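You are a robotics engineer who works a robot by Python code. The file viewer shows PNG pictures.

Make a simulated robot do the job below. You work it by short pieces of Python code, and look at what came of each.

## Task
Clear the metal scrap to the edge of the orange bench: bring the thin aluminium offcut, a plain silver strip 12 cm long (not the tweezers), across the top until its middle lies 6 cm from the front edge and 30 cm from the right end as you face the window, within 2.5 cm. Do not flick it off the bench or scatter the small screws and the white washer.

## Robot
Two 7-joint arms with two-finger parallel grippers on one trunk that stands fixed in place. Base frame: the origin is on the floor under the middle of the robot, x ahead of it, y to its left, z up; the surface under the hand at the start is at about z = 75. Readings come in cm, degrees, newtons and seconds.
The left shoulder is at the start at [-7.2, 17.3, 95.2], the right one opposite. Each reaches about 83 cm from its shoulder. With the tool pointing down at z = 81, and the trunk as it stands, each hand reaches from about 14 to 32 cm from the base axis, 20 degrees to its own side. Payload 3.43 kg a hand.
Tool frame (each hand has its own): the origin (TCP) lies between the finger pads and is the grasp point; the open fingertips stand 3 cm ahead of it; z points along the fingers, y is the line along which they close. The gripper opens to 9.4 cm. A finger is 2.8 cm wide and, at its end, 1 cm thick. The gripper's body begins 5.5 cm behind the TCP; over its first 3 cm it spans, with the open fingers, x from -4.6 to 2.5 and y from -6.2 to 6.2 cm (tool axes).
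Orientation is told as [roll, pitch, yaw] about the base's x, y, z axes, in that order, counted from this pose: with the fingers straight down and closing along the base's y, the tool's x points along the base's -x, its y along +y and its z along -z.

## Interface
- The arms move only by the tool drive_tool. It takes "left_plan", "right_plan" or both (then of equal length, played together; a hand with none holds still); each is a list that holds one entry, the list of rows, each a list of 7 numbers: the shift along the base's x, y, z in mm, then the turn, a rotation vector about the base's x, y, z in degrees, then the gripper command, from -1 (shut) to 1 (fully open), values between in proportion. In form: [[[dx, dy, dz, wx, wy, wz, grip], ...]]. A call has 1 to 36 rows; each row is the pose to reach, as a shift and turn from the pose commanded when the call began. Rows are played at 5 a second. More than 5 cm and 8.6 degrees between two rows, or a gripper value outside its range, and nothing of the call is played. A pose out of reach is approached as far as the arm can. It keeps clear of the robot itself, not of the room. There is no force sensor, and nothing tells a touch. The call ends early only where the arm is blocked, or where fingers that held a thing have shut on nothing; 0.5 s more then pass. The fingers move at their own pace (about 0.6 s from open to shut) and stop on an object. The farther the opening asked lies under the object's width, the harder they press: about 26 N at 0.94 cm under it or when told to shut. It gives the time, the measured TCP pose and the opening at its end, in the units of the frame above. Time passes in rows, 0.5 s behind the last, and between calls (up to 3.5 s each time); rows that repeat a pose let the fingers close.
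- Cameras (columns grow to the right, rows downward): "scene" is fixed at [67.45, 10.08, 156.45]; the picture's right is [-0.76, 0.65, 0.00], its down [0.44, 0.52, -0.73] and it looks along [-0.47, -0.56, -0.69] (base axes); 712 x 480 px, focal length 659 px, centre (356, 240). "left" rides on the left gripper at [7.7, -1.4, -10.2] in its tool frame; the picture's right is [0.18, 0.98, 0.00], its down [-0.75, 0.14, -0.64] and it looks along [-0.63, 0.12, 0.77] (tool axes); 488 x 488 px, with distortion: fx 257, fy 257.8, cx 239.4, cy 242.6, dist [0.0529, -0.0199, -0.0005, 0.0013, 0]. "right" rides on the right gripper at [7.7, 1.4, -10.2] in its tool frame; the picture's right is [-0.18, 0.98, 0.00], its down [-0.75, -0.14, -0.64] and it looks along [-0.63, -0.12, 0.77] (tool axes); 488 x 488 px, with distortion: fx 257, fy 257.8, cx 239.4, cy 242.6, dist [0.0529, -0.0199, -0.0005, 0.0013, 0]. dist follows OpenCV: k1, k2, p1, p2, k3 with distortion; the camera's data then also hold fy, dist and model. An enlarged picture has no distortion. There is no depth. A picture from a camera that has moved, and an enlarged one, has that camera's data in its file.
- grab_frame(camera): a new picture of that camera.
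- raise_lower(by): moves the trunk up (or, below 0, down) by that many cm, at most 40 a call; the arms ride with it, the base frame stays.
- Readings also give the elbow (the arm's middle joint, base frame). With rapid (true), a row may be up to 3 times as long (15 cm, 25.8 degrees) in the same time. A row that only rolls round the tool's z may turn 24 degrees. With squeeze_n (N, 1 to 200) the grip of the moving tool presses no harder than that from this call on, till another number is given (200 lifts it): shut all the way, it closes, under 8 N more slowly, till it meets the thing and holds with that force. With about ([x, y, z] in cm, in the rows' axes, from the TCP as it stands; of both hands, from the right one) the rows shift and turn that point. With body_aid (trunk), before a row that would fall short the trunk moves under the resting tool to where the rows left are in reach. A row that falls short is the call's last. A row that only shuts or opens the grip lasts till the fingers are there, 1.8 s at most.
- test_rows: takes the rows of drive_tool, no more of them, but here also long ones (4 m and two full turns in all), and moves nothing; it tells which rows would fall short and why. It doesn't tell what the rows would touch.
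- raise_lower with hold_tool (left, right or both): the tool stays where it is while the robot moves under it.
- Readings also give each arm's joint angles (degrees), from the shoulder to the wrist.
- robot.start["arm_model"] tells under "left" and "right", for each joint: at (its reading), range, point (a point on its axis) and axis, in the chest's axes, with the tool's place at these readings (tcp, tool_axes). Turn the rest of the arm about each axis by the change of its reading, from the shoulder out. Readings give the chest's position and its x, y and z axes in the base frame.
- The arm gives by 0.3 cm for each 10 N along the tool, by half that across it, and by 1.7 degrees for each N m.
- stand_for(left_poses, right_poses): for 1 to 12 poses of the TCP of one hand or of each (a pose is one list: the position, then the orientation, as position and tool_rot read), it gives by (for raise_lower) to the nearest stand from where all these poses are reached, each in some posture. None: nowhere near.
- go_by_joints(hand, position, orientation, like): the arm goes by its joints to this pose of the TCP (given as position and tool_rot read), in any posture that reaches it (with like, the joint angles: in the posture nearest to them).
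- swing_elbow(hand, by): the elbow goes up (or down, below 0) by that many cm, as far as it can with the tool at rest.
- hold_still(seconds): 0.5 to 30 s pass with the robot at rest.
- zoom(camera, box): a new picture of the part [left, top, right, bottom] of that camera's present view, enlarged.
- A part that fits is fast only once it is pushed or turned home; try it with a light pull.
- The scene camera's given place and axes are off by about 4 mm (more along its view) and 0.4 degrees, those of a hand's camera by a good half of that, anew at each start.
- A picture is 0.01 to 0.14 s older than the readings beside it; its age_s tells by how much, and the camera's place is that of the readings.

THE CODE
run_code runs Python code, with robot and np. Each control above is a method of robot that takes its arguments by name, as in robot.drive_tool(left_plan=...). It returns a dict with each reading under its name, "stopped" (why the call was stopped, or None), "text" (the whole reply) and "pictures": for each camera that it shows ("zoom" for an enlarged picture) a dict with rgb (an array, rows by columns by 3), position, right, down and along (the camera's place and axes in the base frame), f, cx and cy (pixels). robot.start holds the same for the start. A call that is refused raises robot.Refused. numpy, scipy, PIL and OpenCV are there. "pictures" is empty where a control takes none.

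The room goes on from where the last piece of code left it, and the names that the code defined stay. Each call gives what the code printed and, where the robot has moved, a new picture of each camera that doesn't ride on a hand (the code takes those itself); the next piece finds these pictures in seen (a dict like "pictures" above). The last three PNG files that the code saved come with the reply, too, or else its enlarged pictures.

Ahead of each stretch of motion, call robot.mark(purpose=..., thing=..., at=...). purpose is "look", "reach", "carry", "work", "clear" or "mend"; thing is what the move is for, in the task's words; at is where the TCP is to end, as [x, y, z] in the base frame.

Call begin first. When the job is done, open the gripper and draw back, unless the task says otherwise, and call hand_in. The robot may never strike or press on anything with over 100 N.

Request:
begin()

```text
The code runs in /workdir/runs/start0.
t: 0.0
left_position: [36.16, -3.88, 96.15]
left_tool_rot: [0.0, -0.1, 0.0]
left_opening: 9.43
left_joint angles: [-38.1, 31.2, -1.2, 77.5, -21.9, 76.4, 41.4]
left_elbow: [13.29, 14.76, 120.62]
right_position: [33.32, -38.05, 96.09]
right_tool_rot: [0.1, 0.0, -0.1]
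right_opening: 9.39
right_joint angles: [15.1, 7.3, -0.3, 85.7, -17.0, 72.3, -14.1]
right_elbow: [4.96, -29.75, 122.34]
trunk travel left (down, up): [-23.0, 10.5]
chest position: [-10.21, 0.04, 95.77]
chest axes: [[0.985, 0.0002, -0.1724], [-0.0002, 1.0, 0.0], [0.1724, 0.0, 0.985]]
at 0 s; pictures: scene
```

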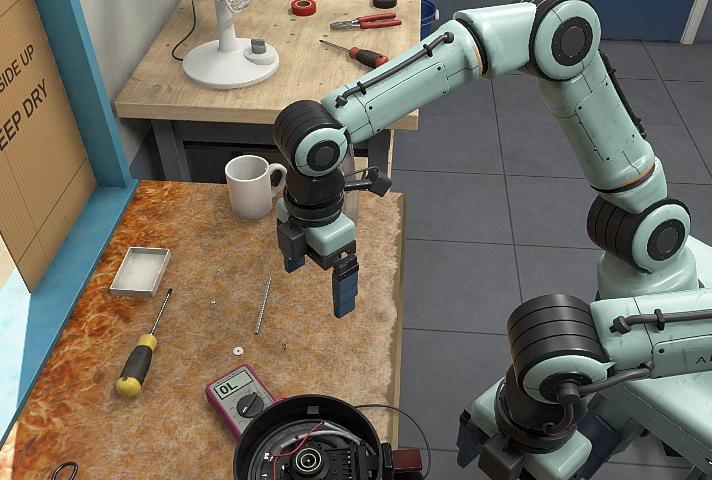

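```python
from PIL import Image
import cv2
print(robot.start.keys())
print(robot.start['text'])
P={}
for c in ['scene','left','right']:
    r=robot.grab_frame(camera=c)
    p=r['pictures'][c]; P[c]=p
    print(c,{k:v for k,v in p.items() if k!='rgb'})
    im=Image.fromarray(p['rgb']); im=im.resize((im.width*2,im.height*2),Image.LANCZOS); im.save(f'{c}.png')
```

```text
dict_keys(['stopped', 'text', 't', 'left_position', 'left_tool_rot', 'left_opening', 'left_joint angles', 'left_elbow', 'right_position', 'right_tool_rot', 'right_opening', 'right_joint angles', 'right_elbow', 'trunk travel left (down, up)', 'chest position', 'chest axes', 'pictures', 'arm_model'])
t: 0.0
left_position: [36.16, -3.88, 96.15]
left_tool_rot: [0.0, -0.1, 0.0]
left_opening: 9.43
left_joint angles: [-38.1, 31.2, -1.2, 77.5, -21.9, 76.4, 41.4]
left_elbow: [13.29, 14.76, 120.62]
right_position: [33.32, -38.05, 96.09]
right_tool_rot: [0.1, 0.0, -0.1]
right_opening: 9.39
right_joint angles: [15.1, 7.3, -0.3, 85.7, -17.0, 72.3, -14.1]
right_elbow: [4.96, -29.75, 122.34]
trunk travel left (down, up): [-23.0, 10.5]
chest position: [-10.21, 0.04, 95.77]
chest axes: [[0.985, 0.0002, -0.1724], [-0.0002, 1.0, 0.0], [0.1724, 0.0, 0.985]]
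scene {'position': array([ 67.45,  10.08, 156.45]), 'right': array([-0.7622,  0.6473,  0.    ]), 'down': array([ 0.4436,  0.5223, -0.7283]), 'along': array([-0.4714, -0.5551, -0.6853]), 'f': 659.4, 'cx': 356.0, 'cy': 240.0, 'age_s': 0.056}
left {'position': array([ 28.55,  -5.38, 106.38]), 'right': array([-1.834e-01,  9.830e-01, -6.000e-04]), 'down': array([0.7541, 0.1411, 0.6415]), 'along': array([ 0.6307,  0.1172, -0.7671]), 'f': 257.0, 'cx': 239.4, 'cy': 242.6, 'fy': 257.8, 'dist': array([ 0.0529, -0.0199, -0.0005,  0.0013,  0.    ]), 'model': 'radial', 'age_s': 0.032}
right {'position': array([ 25.63, -36.62, 106.29]), 'right': array([0.1845, 0.9828, 0.0014]), 'down': array([ 0.7538, -0.1425,  0.6415]), 'along': array([ 0.6307, -0.1173, -0.7671]), 'f': 257.0, 'cx': 239.4, 'cy': 242.6, 'fy': 257.8, 'dist': array([ 0.0529, -0.0199, -0.0005,  0.0013,  0.    ]), 'model': 'radial', 'age_s': 0.051}
at 0 s; pictures: scene.png, left.png, right.png
```

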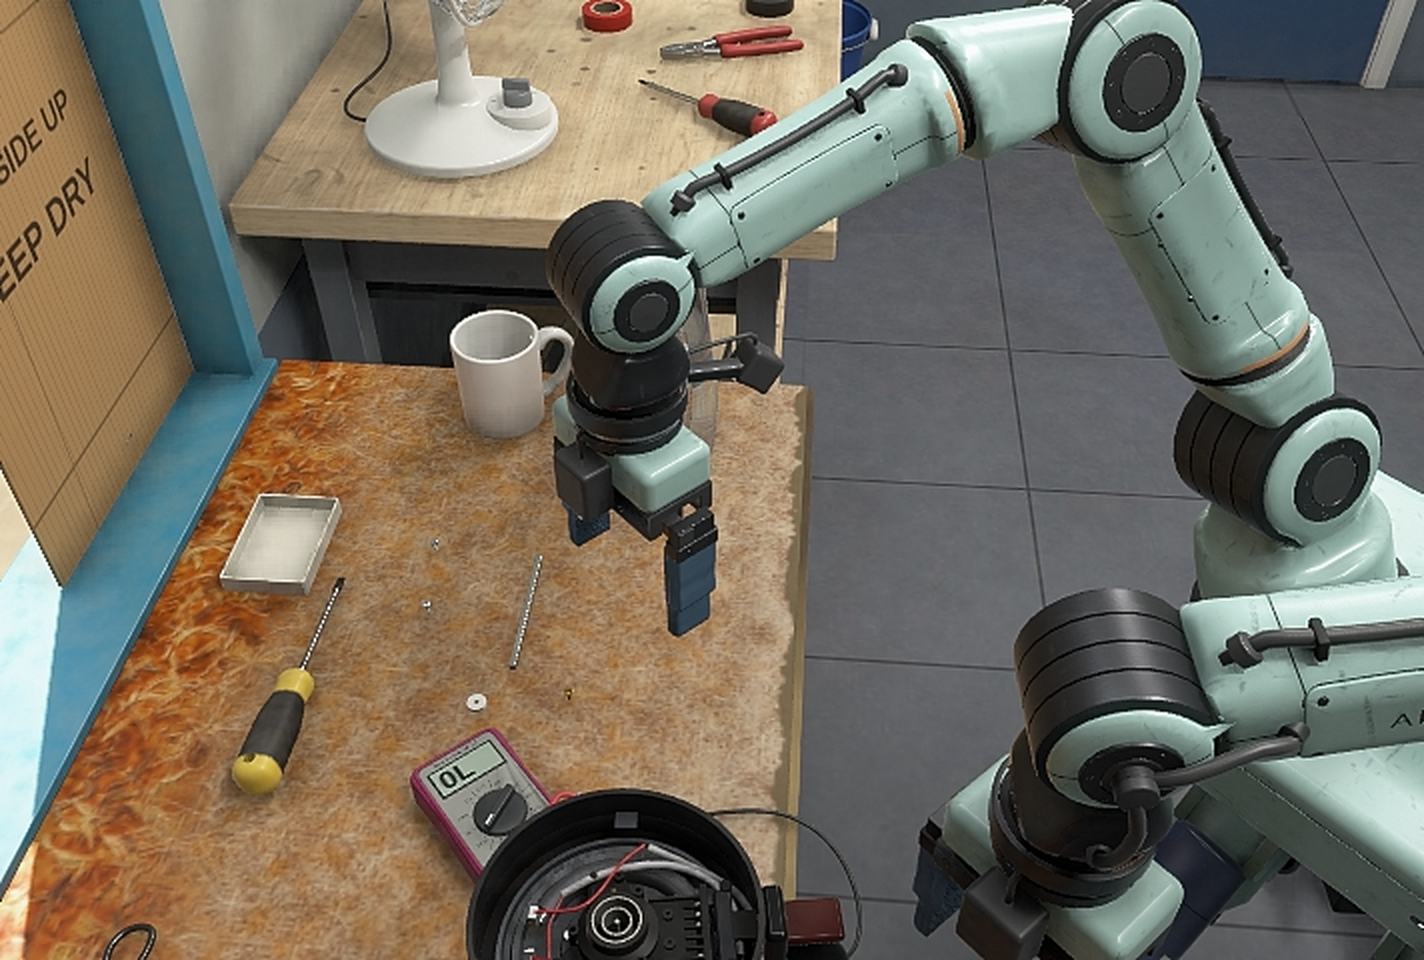

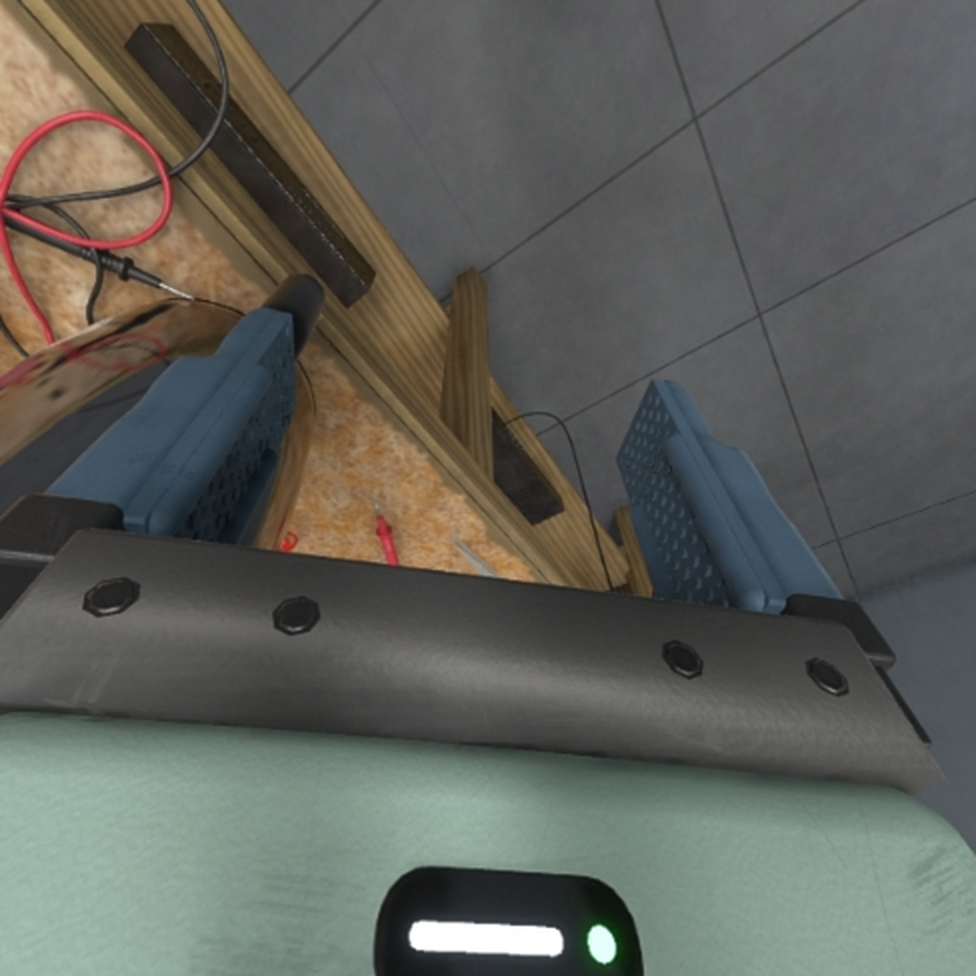

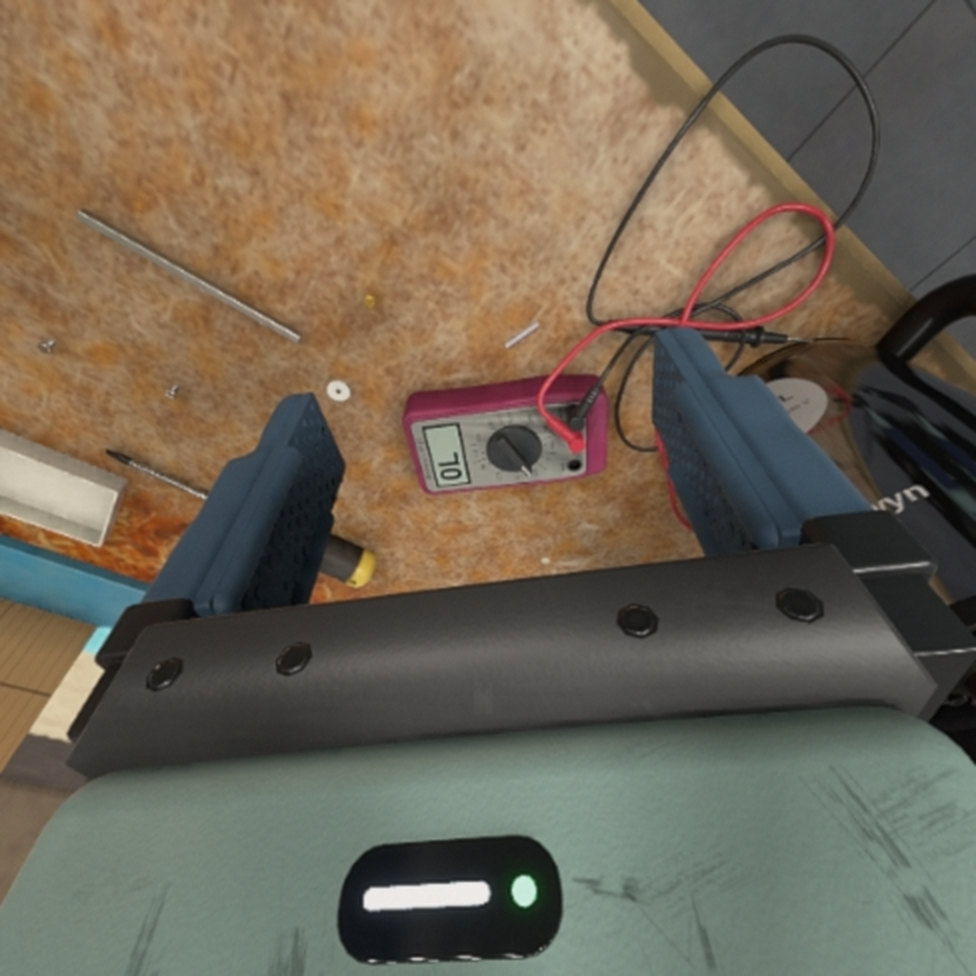

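```python
def zoom(cam,box,name,scale=1):
    r=robot.zoom(camera=cam,box=box); p=r['pictures']['zoom']
    im=Image.fromarray(p['rgb'])
    if scale!=1: im=im.resize((im.width*scale,im.height*scale),Image.LANCZOS)
    im.save(name+'.png'); print(name,p['rgb'].shape,{k:v for k,v in p.items() if k!='rgb'})
    return p
Z1=zoom('scene',[195,255,330,365],'z1')
Z2=zoom('scene',[200,130,420,290],'z2')
Z3=zoom('right',[10,60,210,230],'z3')
```

```text
z1 (480, 712, 3) {'position': array([ 67.45,  10.08, 156.45]), 'right': array([-0.7622,  0.6473,  0.    ]), 'down': array([ 0.4436,  0.5223, -0.7283]), 'along': array([-0.4714, -0.5551, -0.6853]), 'f': 2877.4, 'cx': 764.0, 'cy': -65.5, 'age_s': 0.056}
z2 (480, 712, 3) {'position': array([ 67.45,  10.08, 156.45]), 'right': array([-0.7622,  0.6473,  0.    ]), 'down': array([ 0.4436,  0.5223, -0.7283]), 'along': array([-0.4714, -0.5551, -0.6853]), 'f': 1978.2, 'cx': 494.0, 'cy': 330.0, 'age_s': 0.056}
z3 (488, 488, 3) {'position': array([ 25.63, -36.62, 106.29]), 'right': array([0.1845, 0.9828, 0.0014]), 'down': array([ 0.7538, -0.1425,  0.6415]), 'along': array([ 0.6307, -0.1173, -0.7671]), 'f': 644.0, 'cx': 560.5, 'cy': 482.3, 'age_s': 0.051}
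at 0 s; pictures: z1.png, z2.png, z3.png
```

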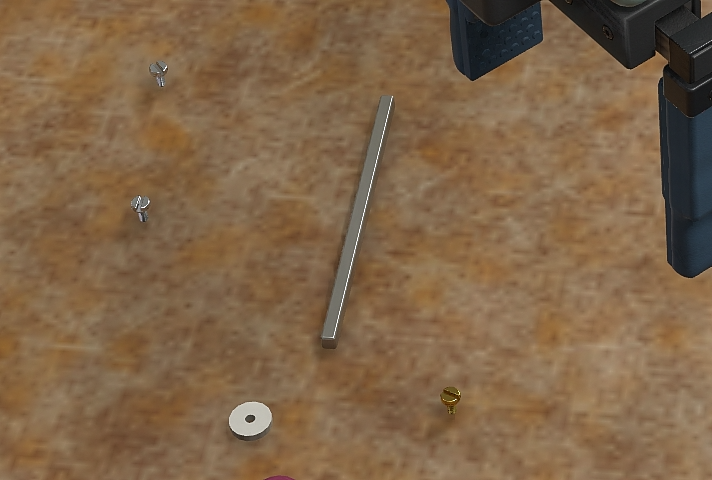

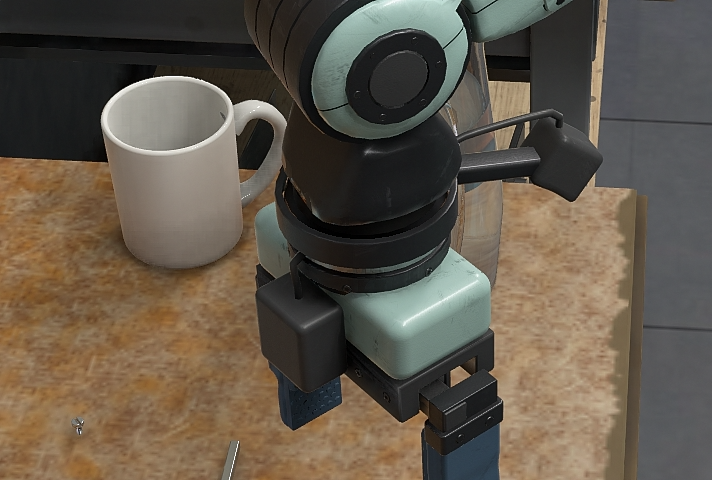

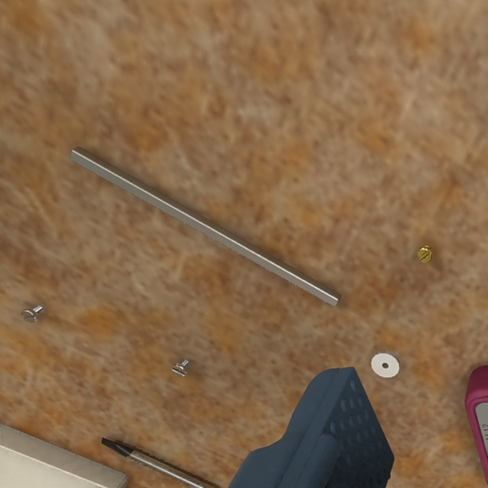

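```python
def ray(p,u,v):
    if 'dist' in p:
        K=np.array([[p['f'],0,p['cx']],[0,p['fy'],p['cy']],[0,0,1]])
        x,y=cv2.undistortPoints(np.array([[[u,v]]],float),K,np.array(p['dist']))[0,0]
    else:
        x=(u-p['cx'])/p['f']; y=(v-p['cy'])/p['f']
    d=x*np.array(p['right'])+y*np.array(p['down'])+np.array(p['along'])
    return np.array(p['position']),d/np.linalg.norm(d)
def onz(p,u,v,z=75):
    o,d=ray(p,u,v); return o+d*(z-o[2])/d[2]
def tri(*obs):
    A=np.zeros((3,3));b=np.zeros(3);R=[ray(*o) for o in obs]
    for o,d in R:
        M=np.eye(3)-np.outer(d,d);A+=M;b+=M@o
    x=np.linalg.solve(A,b)
    return x.round(2),[round(float(np.linalg.norm(np.cross(x-o,d))),2) for o,d in R]
def proj(p,X):
    v=np.array(X,float)-p['position']; c=np.array([v@p['right'],v@p['down'],v@p['along']])
    if 'dist' in p:
        K=np.array([[p['f'],0,p['cx']],[0,p['fy'],p['cy']],[0,0,1]])
        return cv2.projectPoints(c[None],np.zeros(3),np.zeros(3),K,np.array(p['dist']))[0][0,0]
    return np.array([p['cx']+p['f']*c[0]/c[2],p['cy']+p['f']*c[1]/c[2]])
np.set_printoptions(suppress=True,precision=3)
for n,a,b in [('endA',(387.5,97),(74,153)),('endB',(328.5,338),(338,300)),('washer',(250,418),(385,365.5)),('brass',(451,396),(425,255)),('s1',(158,69),(30,316)),('s2',(140,203),(180,371))]:
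    print(n,tri((Z1,*a),(Z3,*b)),onz(Z1,*a,75.4),onz(Z3,*b,75.4))
Z4=zoom('scene',[340,165,440,265],'z4')
Z5=zoom('scene',[330,340,470,480],'z5')
Z6=zoom('scene',[110,150,250,220],'z6')
```

```text
endA (array([ 28.58, -58.68,  75.06]), [0.3, 0.3]) [ 28.777 -58.013  75.4  ] [ 28.614 -58.794  75.4  ]
endB (array([ 37.13, -50.07,  75.11]), [0.22, 0.22]) [ 37.206 -49.602  75.4  ] [ 37.137 -50.175  75.4  ]
washer (array([ 41.19, -49.06,  74.97]), [0.29, 0.29]) [ 41.288 -48.42   75.4  ] [ 41.138 -49.177  75.4  ]
brass (array([ 35.54, -44.83,  75.58]), [0.27, 0.27]) [ 35.384 -44.661  75.4  ] [ 35.757 -45.13   75.4  ]
s1 (array([ 34.83, -65.15,  75.84]), [0.36, 0.36]) [ 34.759 -65.074  75.4  ] [ 35.026 -66.061  75.4  ]
s2 (array([ 39.08, -59.56,  75.83]), [0.32, 0.32]) [ 38.967 -59.508  75.4  ] [ 39.388 -60.288  75.4  ]
z4 (480, 712, 3) {'position': array([ 67.45,  10.08, 156.45]), 'right': array([-0.762,  0.647,  0.   ]), 'down': array([ 0.444,  0.522, -0.728]), 'along': array([-0.471, -0.555, -0.685]), 'f': 3165.1, 'cx': 192.8, 'cy': 360.0, 'age_s': 0.056}
z5 (480, 712, 3) {'position': array([ 67.45,  10.08, 156.45]), 'right': array([-0.762,  0.647,  0.   ]), 'down': array([ 0.444,  0.522, -0.728]), 'along': array([-0.471, -0.555, -0.685]), 'f': 2260.8, 'cx': 205.1, 'cy': -342.9, 'age_s': 0.056}
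z6 (480, 712, 3) {'position': array([ 67.45,  10.08, 156.45]), 'right': array([-0.762,  0.647,  0.   ]), 'down': array([ 0.444,  0.522, -0.728]), 'along': array([-0.471, -0.555, -0.685]), 'f': 3353.5, 'cx': 1251.1, 'cy': 519.7, 'age_s': 0.056}
at 0 s; pictures: z4.png, z5.png, z6.png
```

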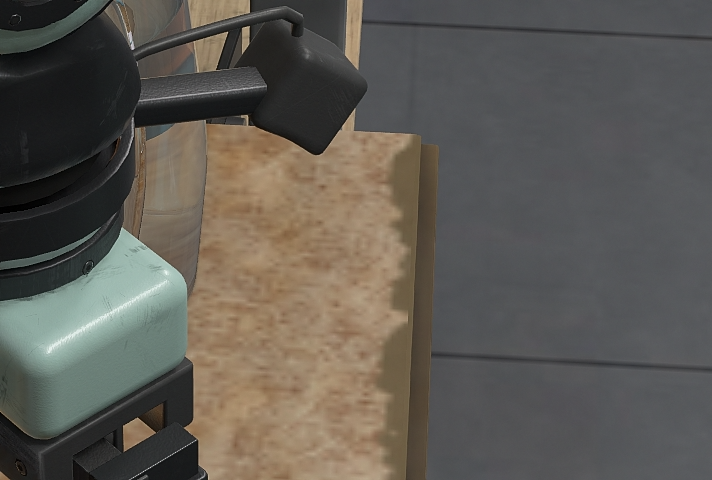

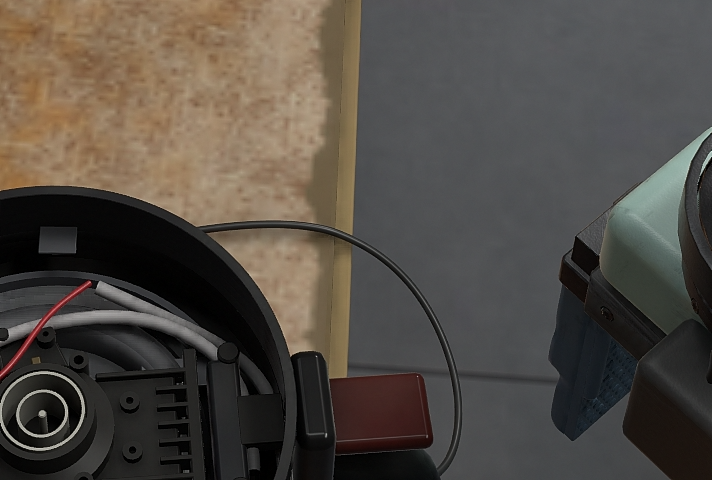

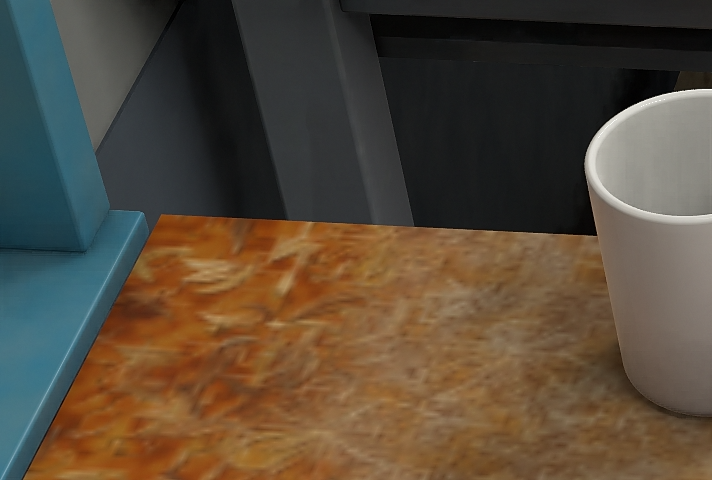

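```python
Z7=zoom('right',[280,0,480,200],'z7')
Z8=zoom('left',[0,0,300,300],'z8')
C=onz(Z4,421,135);print('corner',C)
F=[onz(Z4,405,479),onz(Z5,346,0),onz(Z5,331,370)];print(F)
E=[onz(Z4,208,124),onz(Z6,597,236),onz(Z6,161,214)];print(E)
u=F[-1]-C;u/=np.linalg.norm(u);v=E[-1]-C;print(np.linalg.norm(v));v/=np.linalg.norm(v);print(u,v,u@v,np.degrees(np.arctan2(u[1],u[0])))
T=C+30*u+6*v;print('T',T,proj(P['scene'],T),proj(P['right'],T))
for n,X in dict(A=[28.58,-58.68,75],B=[37.13,-50.07,75],w=[41.19,-49.06,75],br=[35.54,-44.83,75]).items():
    print(n,(X-C)@u,(X-C)@v)
```

```text
z7 (488, 488, 3) {'position': array([ 25.63, -36.62, 106.29]), 'right': array([0.184, 0.983, 0.001]), 'down': array([ 0.754, -0.142,  0.641]), 'along': array([ 0.631, -0.117, -0.767]), 'f': 648.0, 'cx': -98.7, 'cy': 590.9, 'age_s': 0.051}
z8 (488, 488, 3) {'position': array([ 28.55,  -5.38, 106.38]), 'right': array([-0.183,  0.983, -0.001]), 'down': array([0.754, 0.141, 0.641]), 'along': array([ 0.631,  0.117, -0.767]), 'f': 427.6, 'cx': 387.7, 'cy': 391.4, 'age_s': 0.032}
corner [ -4.275 -60.06   75.   ]
[array([  9.641, -46.156,  75.   ]), array([ 21.225, -34.5  ,  75.   ]), array([ 34.159, -21.465,  75.   ])]
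[array([  1.859, -66.199,  75.   ]), array([ 20.402, -84.672,  75.   ]), array([ 32.697, -96.929,  75.   ])]
52.21389541159655
[0.706 0.709 0.   ] [ 0.708 -0.706  0.   ] -0.0006808157309558196 45.11943236920817
T [ 21.142 -43.04   75.   ] [361.61 307.91] [152.685 -31.81 ]
A 24.161975187089876 22.290180096586475
B 36.295989627974954 22.264785818653106
w 39.87651765846168 24.426491584192334
br 38.88699088192543 17.438874053387096
at 0 s; pictures: z7.png, z8.png
```

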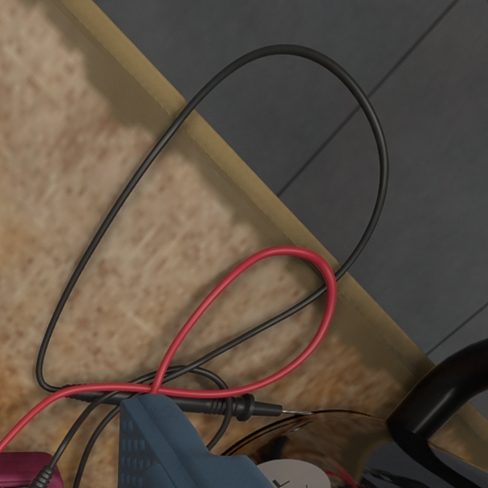

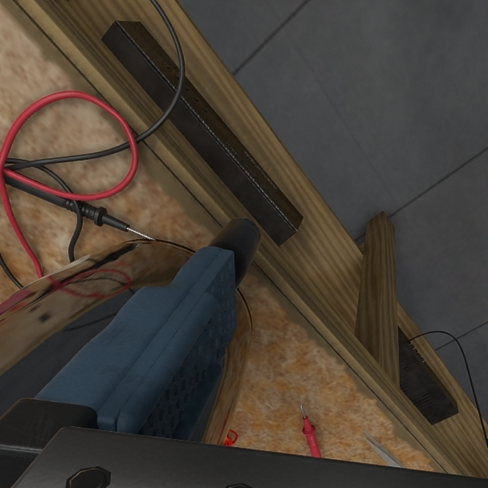

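```python
M=np.array([32.86,-54.37,75.0])
p0=np.array(robot.start['right_position'])
for yaw in (45,-45):
    s=M+[0,0,3.1]; e=T+[0,0,3.1]
    if yaw<0: s=s+3*v; e=e+1.5*v
    rows=[[*((s+[0,0,5]-p0)*10),0,0,yaw,0],[*((s-p0)*10),0,0,yaw,0],[*((e-p0)*10),0,0,yaw,0],[*((e+[0,0,10]-p0)*10),0,0,yaw,0]]
    print(yaw,robot.test_rows(right_plan=[[list(map(float,r)) for r in rows]])['text'])
    print(robot.stand_for(right_poses=[[*map(float,s),0,0,yaw],[*map(float,e),0,0,yaw]])['text'])
print(robot.start['arm_model']['right'])
Z9=zoom('scene',[275,240,375,325],'z9',2)
Z10=zoom('right',[100,170,200,270],'z10')
Z11=zoom('right',[300,140,400,240],'z11')
```

```text
45 every row is in reach
by: 10.0
-45 every row is in reach
by: 10.0
{'at': [15.14, 7.27, -0.26, 85.72, -17.04, 72.32, -14.05], 'range': [[-129.0, 129.0], [-84.0, 118.0], [-147.0, 147.0], [2.0, 147.0], [-164.0, 164.0], [-115.0, 115.0], [-172.0, 172.0]], 'point': [[3.0, -11.92, -14.85], [3.0, -17.34, 0.0], [4.18, -20.93, 8.9], [10.33, -30.04, 28.94], [19.68, -33.5, 30.92], [39.16, -38.17, 28.09], [40.37, -38.17, 21.19]], 'axis': [[0.0, 0.3429, -0.9394], [0.2611, 0.9068, 0.331], [0.1221, -0.3712, 0.9205], [0.2654, 0.9059, 0.3301], [0.9628, -0.2312, -0.1399], [0.239, 0.9701, 0.042], [0.1724, 0.0001, -0.985]], 'slides': [False, False, False, False, False, False, False], 'tcp': [42.7, -38.17, 7.89], 'tool_axes': [[-0.985, -0.0002, -0.1724], [-0.0002, 1.0, 0.0001], [0.1724, 0.0001, -0.985]]}
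z9 (480, 712, 3) {'position': array([ 67.45,  10.08, 156.45]), 'right': array([-0.762,  0.647,  0.   ]), 'down': array([ 0.444,  0.522, -0.728]), 'along': array([-0.471, -0.555, -0.685]), 'f': 3723.6, 'cx': 531.1, 'cy': -0.0, 'age_s': 0.056}
z10 (488, 488, 3) {'position': array([ 25.63, -36.62, 106.29]), 'right': array([0.184, 0.983, 0.001]), 'down': array([ 0.754, -0.142,  0.641]), 'along': array([ 0.631, -0.117, -0.767]), 'f': 1262.6, 'cx': 678.7, 'cy': 353.8, 'age_s': 0.051}
z11 (488, 488, 3) {'position': array([ 25.63, -36.62, 106.29]), 'right': array([0.184, 0.983, 0.001]), 'down': array([ 0.754, -0.142,  0.641]), 'along': array([ 0.631, -0.117, -0.767]), 'f': 1270.8, 'cx': -293.5, 'cy': 500.1, 'age_s': 0.051}
at 0 s; pictures: scene, z9.png, z10.png, z11.png
```

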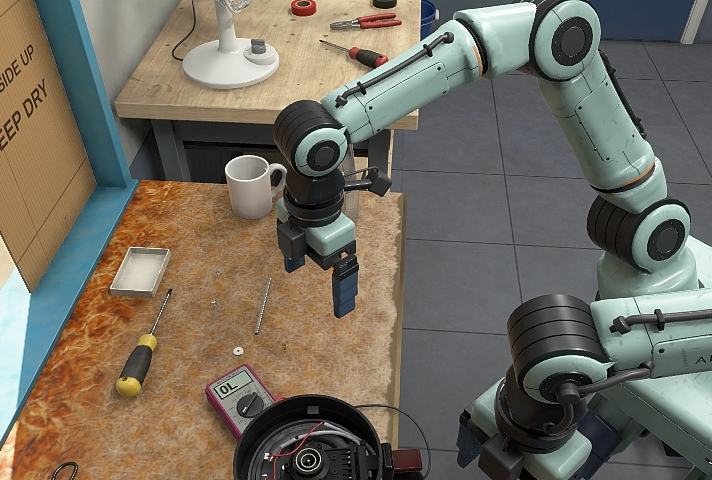

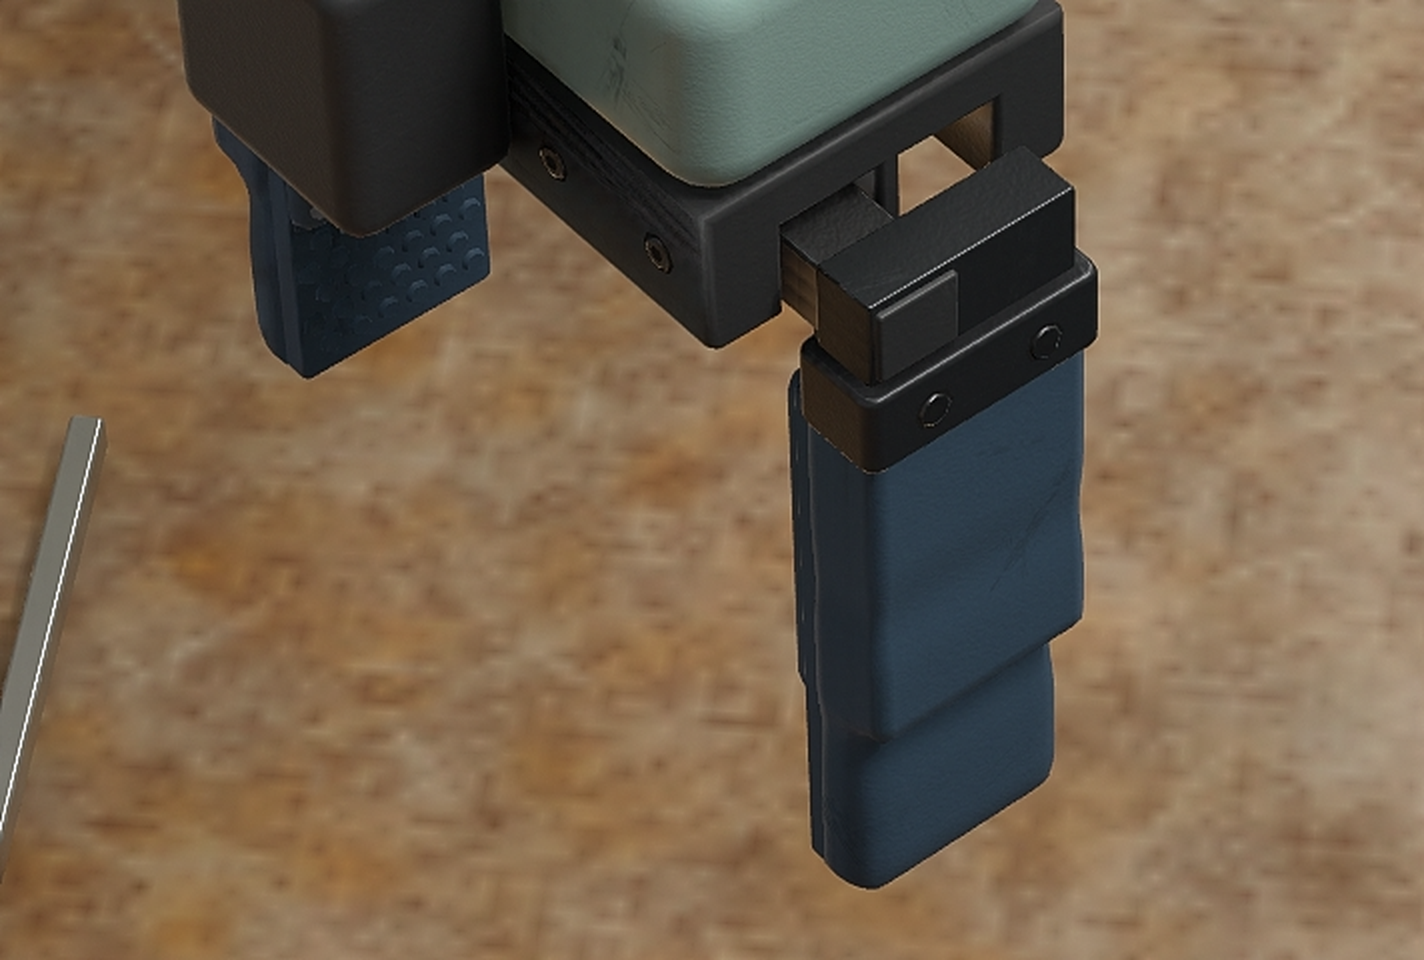

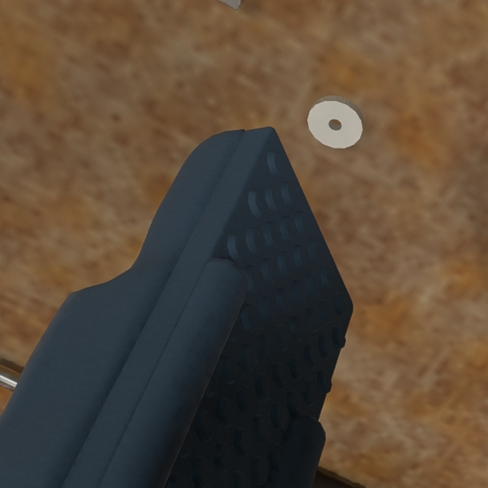

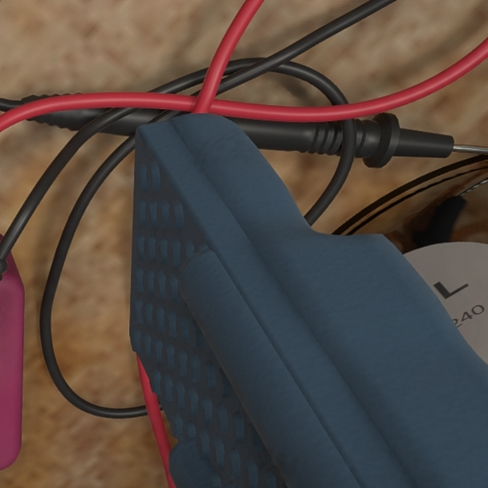

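```python
G=0.28
S=M+2.8*v; H=np.array([S[0],S[1],82.0])
def sm(t): return t*t*(3-2*t)
rows=[];N=12
for i in range(1,N+1):
    t=i/N; a=sm(min(1,t/0.9)); b=sm(t)**1.4
    d=(H-p0)*np.array([a,a,b])*10
    rows.append([*map(float,d),0,0,float(-44.8*a),float(1+(G-1)*a)])
print(robot.test_rows(right_plan=[rows])['text'])
robot.mark(purpose='reach',thing='thin aluminium offcut',at=[float(S[0]),float(S[1]),78.1])
r=robot.drive_tool(right_plan=[rows]);print(r['text']);R1=r
P1=robot.grab_frame(camera='right')['pictures']['right']
Image.fromarray(P1['rgb']).resize((976,976),Image.LANCZOS).save('r1.png')
print({k:v_ for k,v_ in P1.items() if k!='rgb'})
```

```text
every row is in reach
t: 3.0
left_position: [36.16, -3.89, 96.15]
left_tool_rot: [0.0, -0.1, 0.0]
left_opening: 9.43
left_joint angles: [-38.1, 31.1, -1.2, 77.5, -21.9, 76.4, 41.4]
left_elbow: [13.29, 14.76, 120.62]
right_position: [34.82, -56.44, 82.06]
right_tool_rot: [0.2, -0.2, -44.7]
right_opening: 6.01
right_joint angles: [32.9, 34.7, -10.8, 57.7, -2.1, 67.1, 2.6]
right_elbow: [13.08, -36.86, 110.94]
right joints allow a turn about the tool's z of: [190.0, -190.0]
trunk travel left (down, up): [-23.0, 10.5]
chest position: [-10.21, 0.04, 95.77]
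chest axes: [[0.985, 0.0, -0.1724], [0.0, 1.0, 0.0], [0.1724, 0.0, 0.985]]
{'position': array([ 30.19, -49.93,  92.22]), 'right': array([0.822, 0.569, 0.005]), 'down': array([ 0.433, -0.631,  0.644]), 'along': array([ 0.37 , -0.527, -0.765]), 'f': 257.0, 'cx': 239.4, 'cy': 242.6, 'fy': 257.8, 'dist': array([ 0.053, -0.02 , -0.001,  0.001,  0.   ]), 'model': 'radial', 'age_s': 0.039}
at 3 s; pictures: scene, r1.png
```

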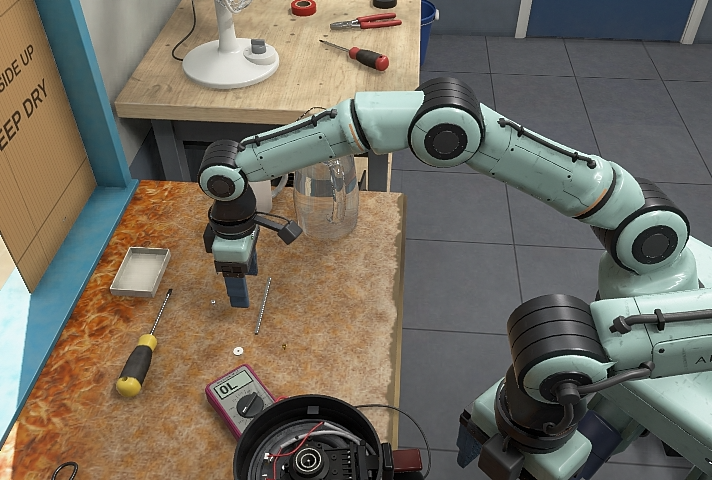

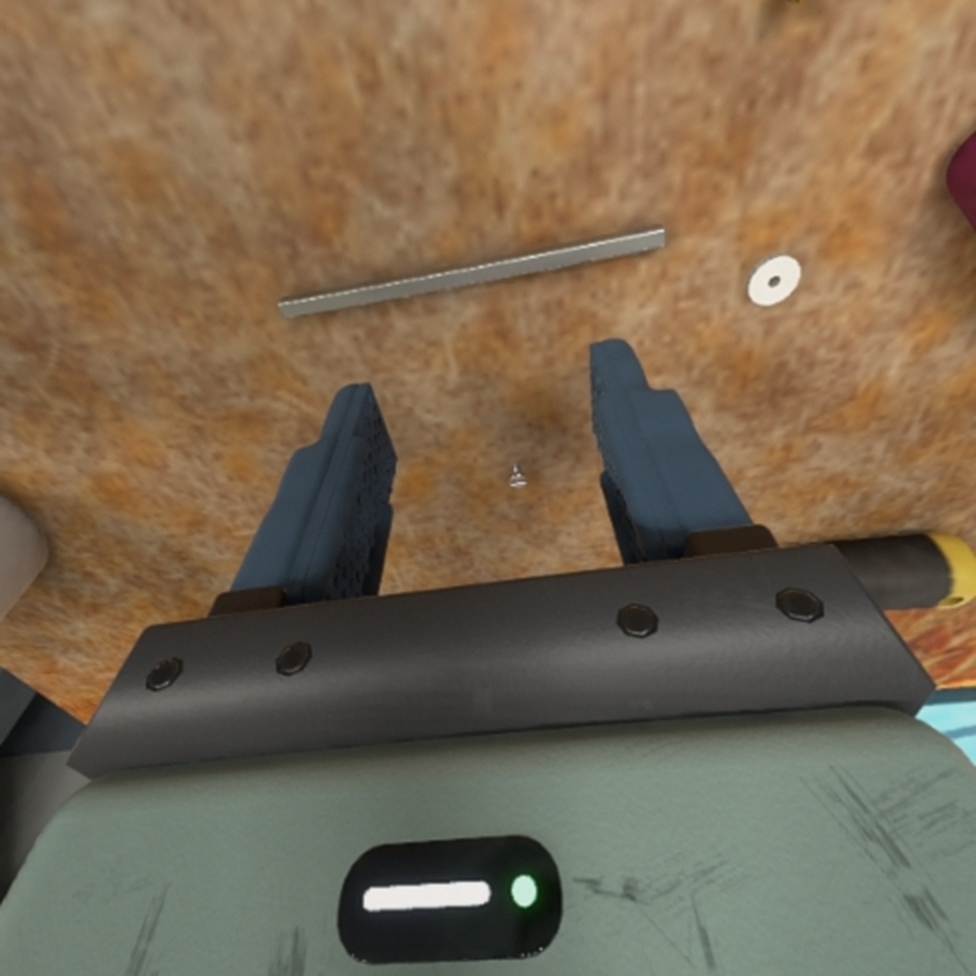

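```python
Y1=zoom('right',[125,135,235,245],'y1',2)
Y2=zoom('right',[280,90,420,230],'y2',2)
Y3=zoom('scene',[195,255,330,365],'y3',2)
```

```text
y1 (488, 488, 3) {'position': array([ 30.19, -49.93,  92.22]), 'right': array([0.822, 0.569, 0.005]), 'down': array([ 0.433, -0.631,  0.644]), 'along': array([ 0.37 , -0.527, -0.765]), 'f': 1149.4, 'cx': 507.5, 'cy': 476.3, 'age_s': 0.039}
y2 (488, 488, 3) {'position': array([ 30.19, -49.93,  92.22]), 'right': array([0.822, 0.569, 0.005]), 'down': array([ 0.433, -0.631,  0.644]), 'along': array([ 0.37 , -0.527, -0.765]), 'f': 914.0, 'cx': -140.6, 'cy': 531.5, 'age_s': 0.039}
y3 (480, 712, 3) {'position': array([ 67.45,  10.08, 156.45]), 'right': array([-0.762,  0.647,  0.   ]), 'down': array([ 0.444,  0.522, -0.728]), 'along': array([-0.471, -0.555, -0.685]), 'f': 2877.4, 'cx': 764.0, 'cy': -65.5, 'age_s': 0.077}
at 3 s; pictures: y1.png, y2.png, y3.png
```

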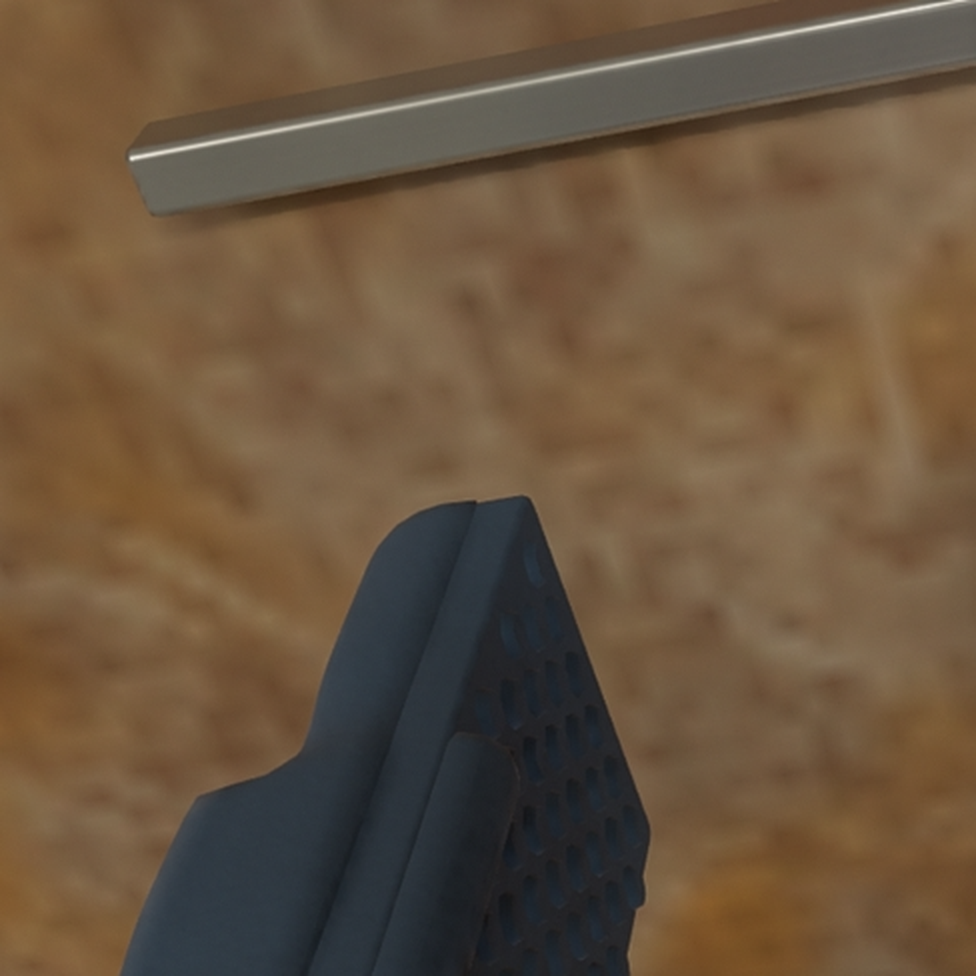

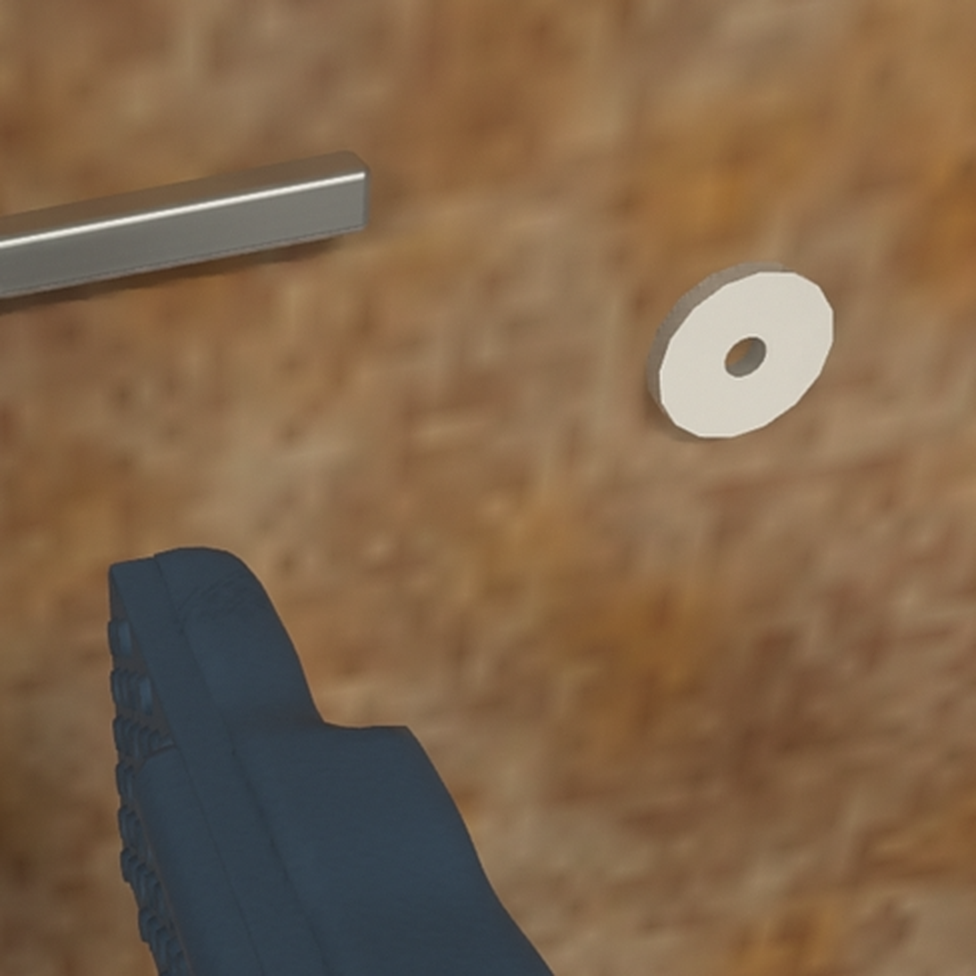

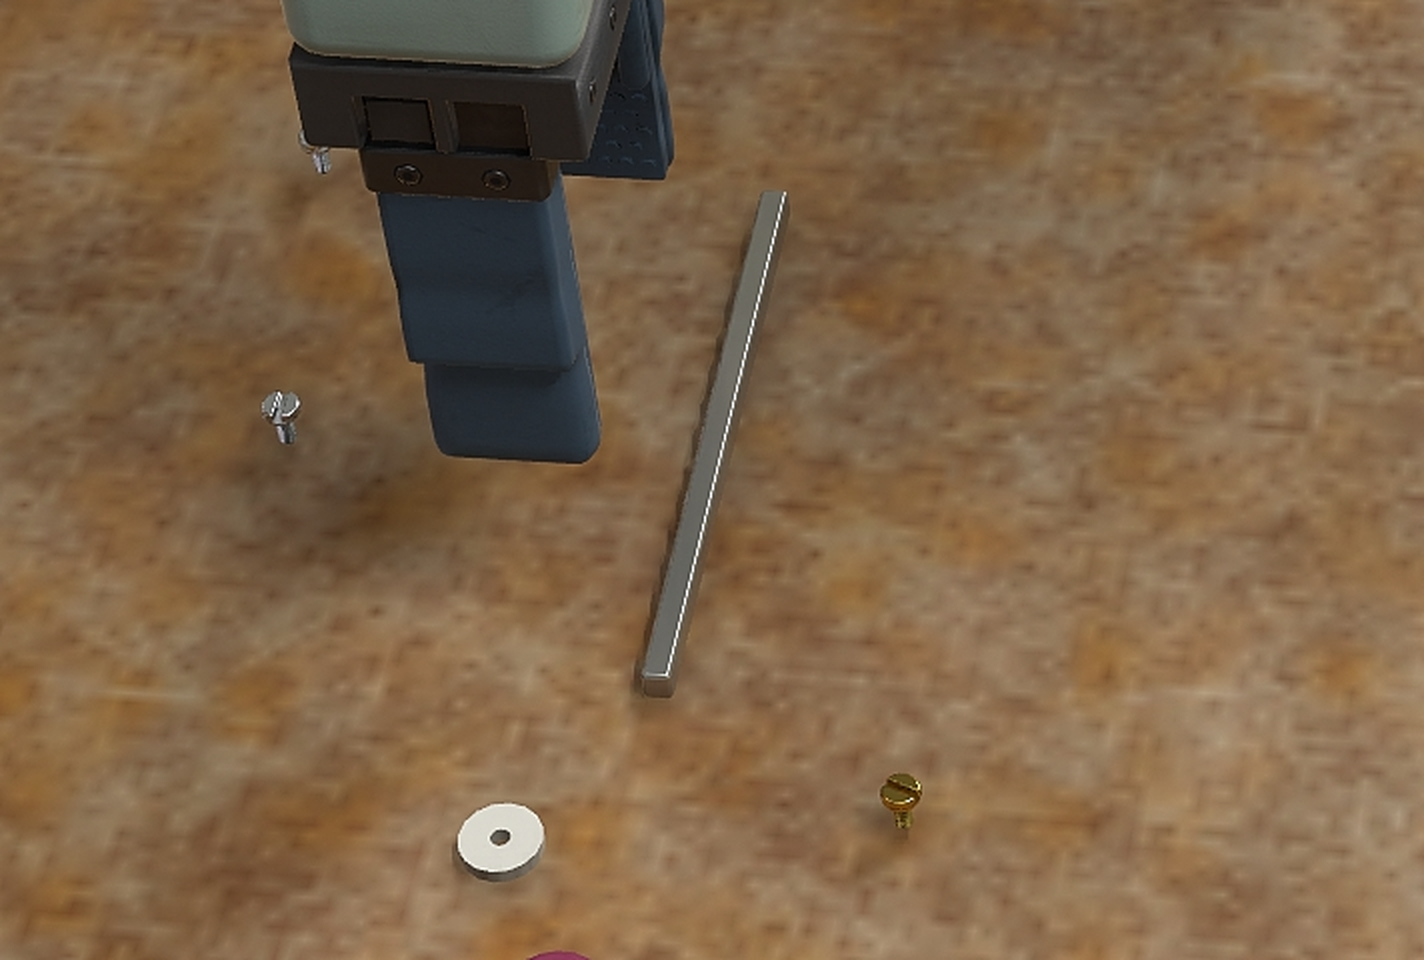

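```python
from scipy.spatial.transform import Rotation as Rot
def toolR(rpy): return Rot.from_euler('xyz',rpy,degrees=True).as_matrix()@np.diag([-1,1,-1])
def tp(r,x): return np.array(r['right_position'])+toolR(r['right_tool_rot'])@np.array(x)
a=(Y1,138/2,186/2);b=(Y2,370/2,199/2);w=(Y2,745.5/2,356/2)
print('A',tri(a,(Z3,72.5,154.5)),tri(a,(Y3,775/2,191/2)))
print('B',tri(b,(Z3,337,302)),tri(b,(Y3,657/2,678/2)))
print('W',tri(w,(Z3,385,365.5)),tri(w,(Y3,500/2,837/2)))
for z in (75,75.2,75.4,75.6,75.8): print(z,np.linalg.norm(onz(*a,z)-onz(*b,z)),(onz(*a,z)+onz(*b,z))/2, np.linalg.norm(onz(Y1,127/2,157/2,z)-onz(Y1,152/2,216/2,z)))
print('tip',proj(Y1,tp(R1,[1.4,-3,3]))*2,(528,495),proj(Y1,tp(R1,[-1.4,-3,3]))*2,(651,830),proj(Y2,tp(R1,[1.4,3,3]))*2,(108,565))
print('scene tip',proj(Y3,tp(R1,[1.4,-3,3]))*2,(667,180),proj(Y3,tp(R1,[1.4,4,3]))*2,proj(Y3,tp(R1,[-1.4,4,3]))*2)
print('scene tip0',proj(Z9,tp(robot.start,[-1.4,-4.7,3]))*2,(307,380),proj(Z9,tp(robot.start,[1.4,-4.7,3]))*2,(490,275))
# plane sweep on the bench texture between the two hand views
from scipy.ndimage import map_coordinates,gaussian_filter
def projN(p,X):
    V=X-p['position'];c=np.stack([V@p['right'],V@p['down'],V@p['along']],-1)
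    K=np.array([[p['f'],0,p['cx']],[0,p.get('fy',p['f']),p['cy']],[0,0,1]])
    return cv2.projectPoints(c.reshape(-1,3),np.zeros(3),np.zeros(3),K,np.array(p.get('dist',np.zeros(5))))[0].reshape(X.shape[:-1]+(2,))
def ortho(p,z,ur=(18,42),vr=(17,24),s=0.05):
    U,V=np.meshgrid(np.arange(*ur,s),np.arange(*vr,s));X=C+U[...,None]*u+V[...,None]*v;X[...,2]=z
    q=projN(p,X)-0.5;g=p['rgb'][...,2].astype(float)
    o=map_coordinates(g,[q[...,1],q[...,0]],order=1,mode='nearest');return (gaussian_filter(o,2)-gaussian_filter(o,16)).astype(np.float32)
for ur,vr in [((18,23),(18,22)),((24,29),(17.5,21.3)),((30,36),(18,21.3)),((18,23),(23,28)),((28,32),(24,29)),((38,43),(26,29))]:
    A_=ortho(P1,75,ur,vr);B_=ortho(P['right'],75,(ur[0]-1,ur[1]+1),(vr[0]-1,vr[1]+1))
    m=cv2.matchTemplate(B_,A_,cv2.TM_CCOEFF_NORMED);_,mx,_,l=cv2.minMaxLoc(m);d=np.array(l)*.05-1
    X1=C+np.mean(ur)*u+np.mean(vr)*v;X0=X1+d[0]*u+d[1]*v
    print(ur,vr,round(mx,2),d,tri((P1,*proj(P1,X1)),(P['right'],*proj(P['right'],X0))))
```

```text
A (array([ 28.67, -59.29,  74.93]), [0.05, 0.05]) (array([ 28.4 , -59.29,  74.4 ]), [0.36, 0.36])
B (array([ 37.36, -50.34,  75.3 ]), [0.09, 0.09]) (array([ 37.29, -50.11,  75.08]), [0.34, 0.34])
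W (array([ 41.32, -49.3 ,  75.17]), [0.06, 0.06]) (array([ 41.29, -49.07,  74.92]), [0.32, 0.32])
75 12.642695333867739 [ 33.109 -54.827  75.   ] 0.46636039981767213
75.2 12.49585798968809 [ 33.075 -54.77   75.2  ] 0.46094390272339214
75.4 12.34902064550844 [ 33.042 -54.713  75.4  ] 0.4555274056291096
75.6 12.2021833013288 [ 33.008 -54.656  75.6  ] 0.45011090853483215
75.8 12.055345957149147 [ 32.974 -54.6    75.8  ] 0.44469441144054966
tip [520.564 484.658] (528, 495) [645.668 829.719] (651, 830) [ 76.883 560.98 ] (108, 565)
scene tip [640.245 146.756] (667, 180) [566.091 428.53 ] [410.732 419.134]
scene tip0 [281.702 340.909] (307, 380) [471.032 232.753] (490, 275)
(18, 23) (18, 22) 0.67 [ 0.1  -0.15] (array([ 24.28, -59.77,  74.69]), [0.06, 0.06])
(24, 29) (17.5, 21.3) 0.97 [ 0.05 -0.15] (array([ 28.12, -55.1 ,  74.56]), [0.01, 0.01])
(30, 36) (18, 21.3) 0.96 [ 0.   -0.15] (array([ 32.93, -50.57,  74.71]), [0.04, 0.04])
(18, 23) (23, 28) 0.55 [ 0.05 -0.15] (array([ 28.21, -63.85,  74.54]), [0.04, 0.04])
(28, 32) (24, 29) 0.95 [ 0.05 -0.2 ] (array([ 35.83, -57.82,  74.29]), [0.05, 0.05])
(38, 43) (26, 29) 0.41 [ 0.   -0.15] (array([ 43.8 , -50.76,  74.89]), [0.06, 0.06])
at 3 s; pictures: none, as the robot has not moved
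```

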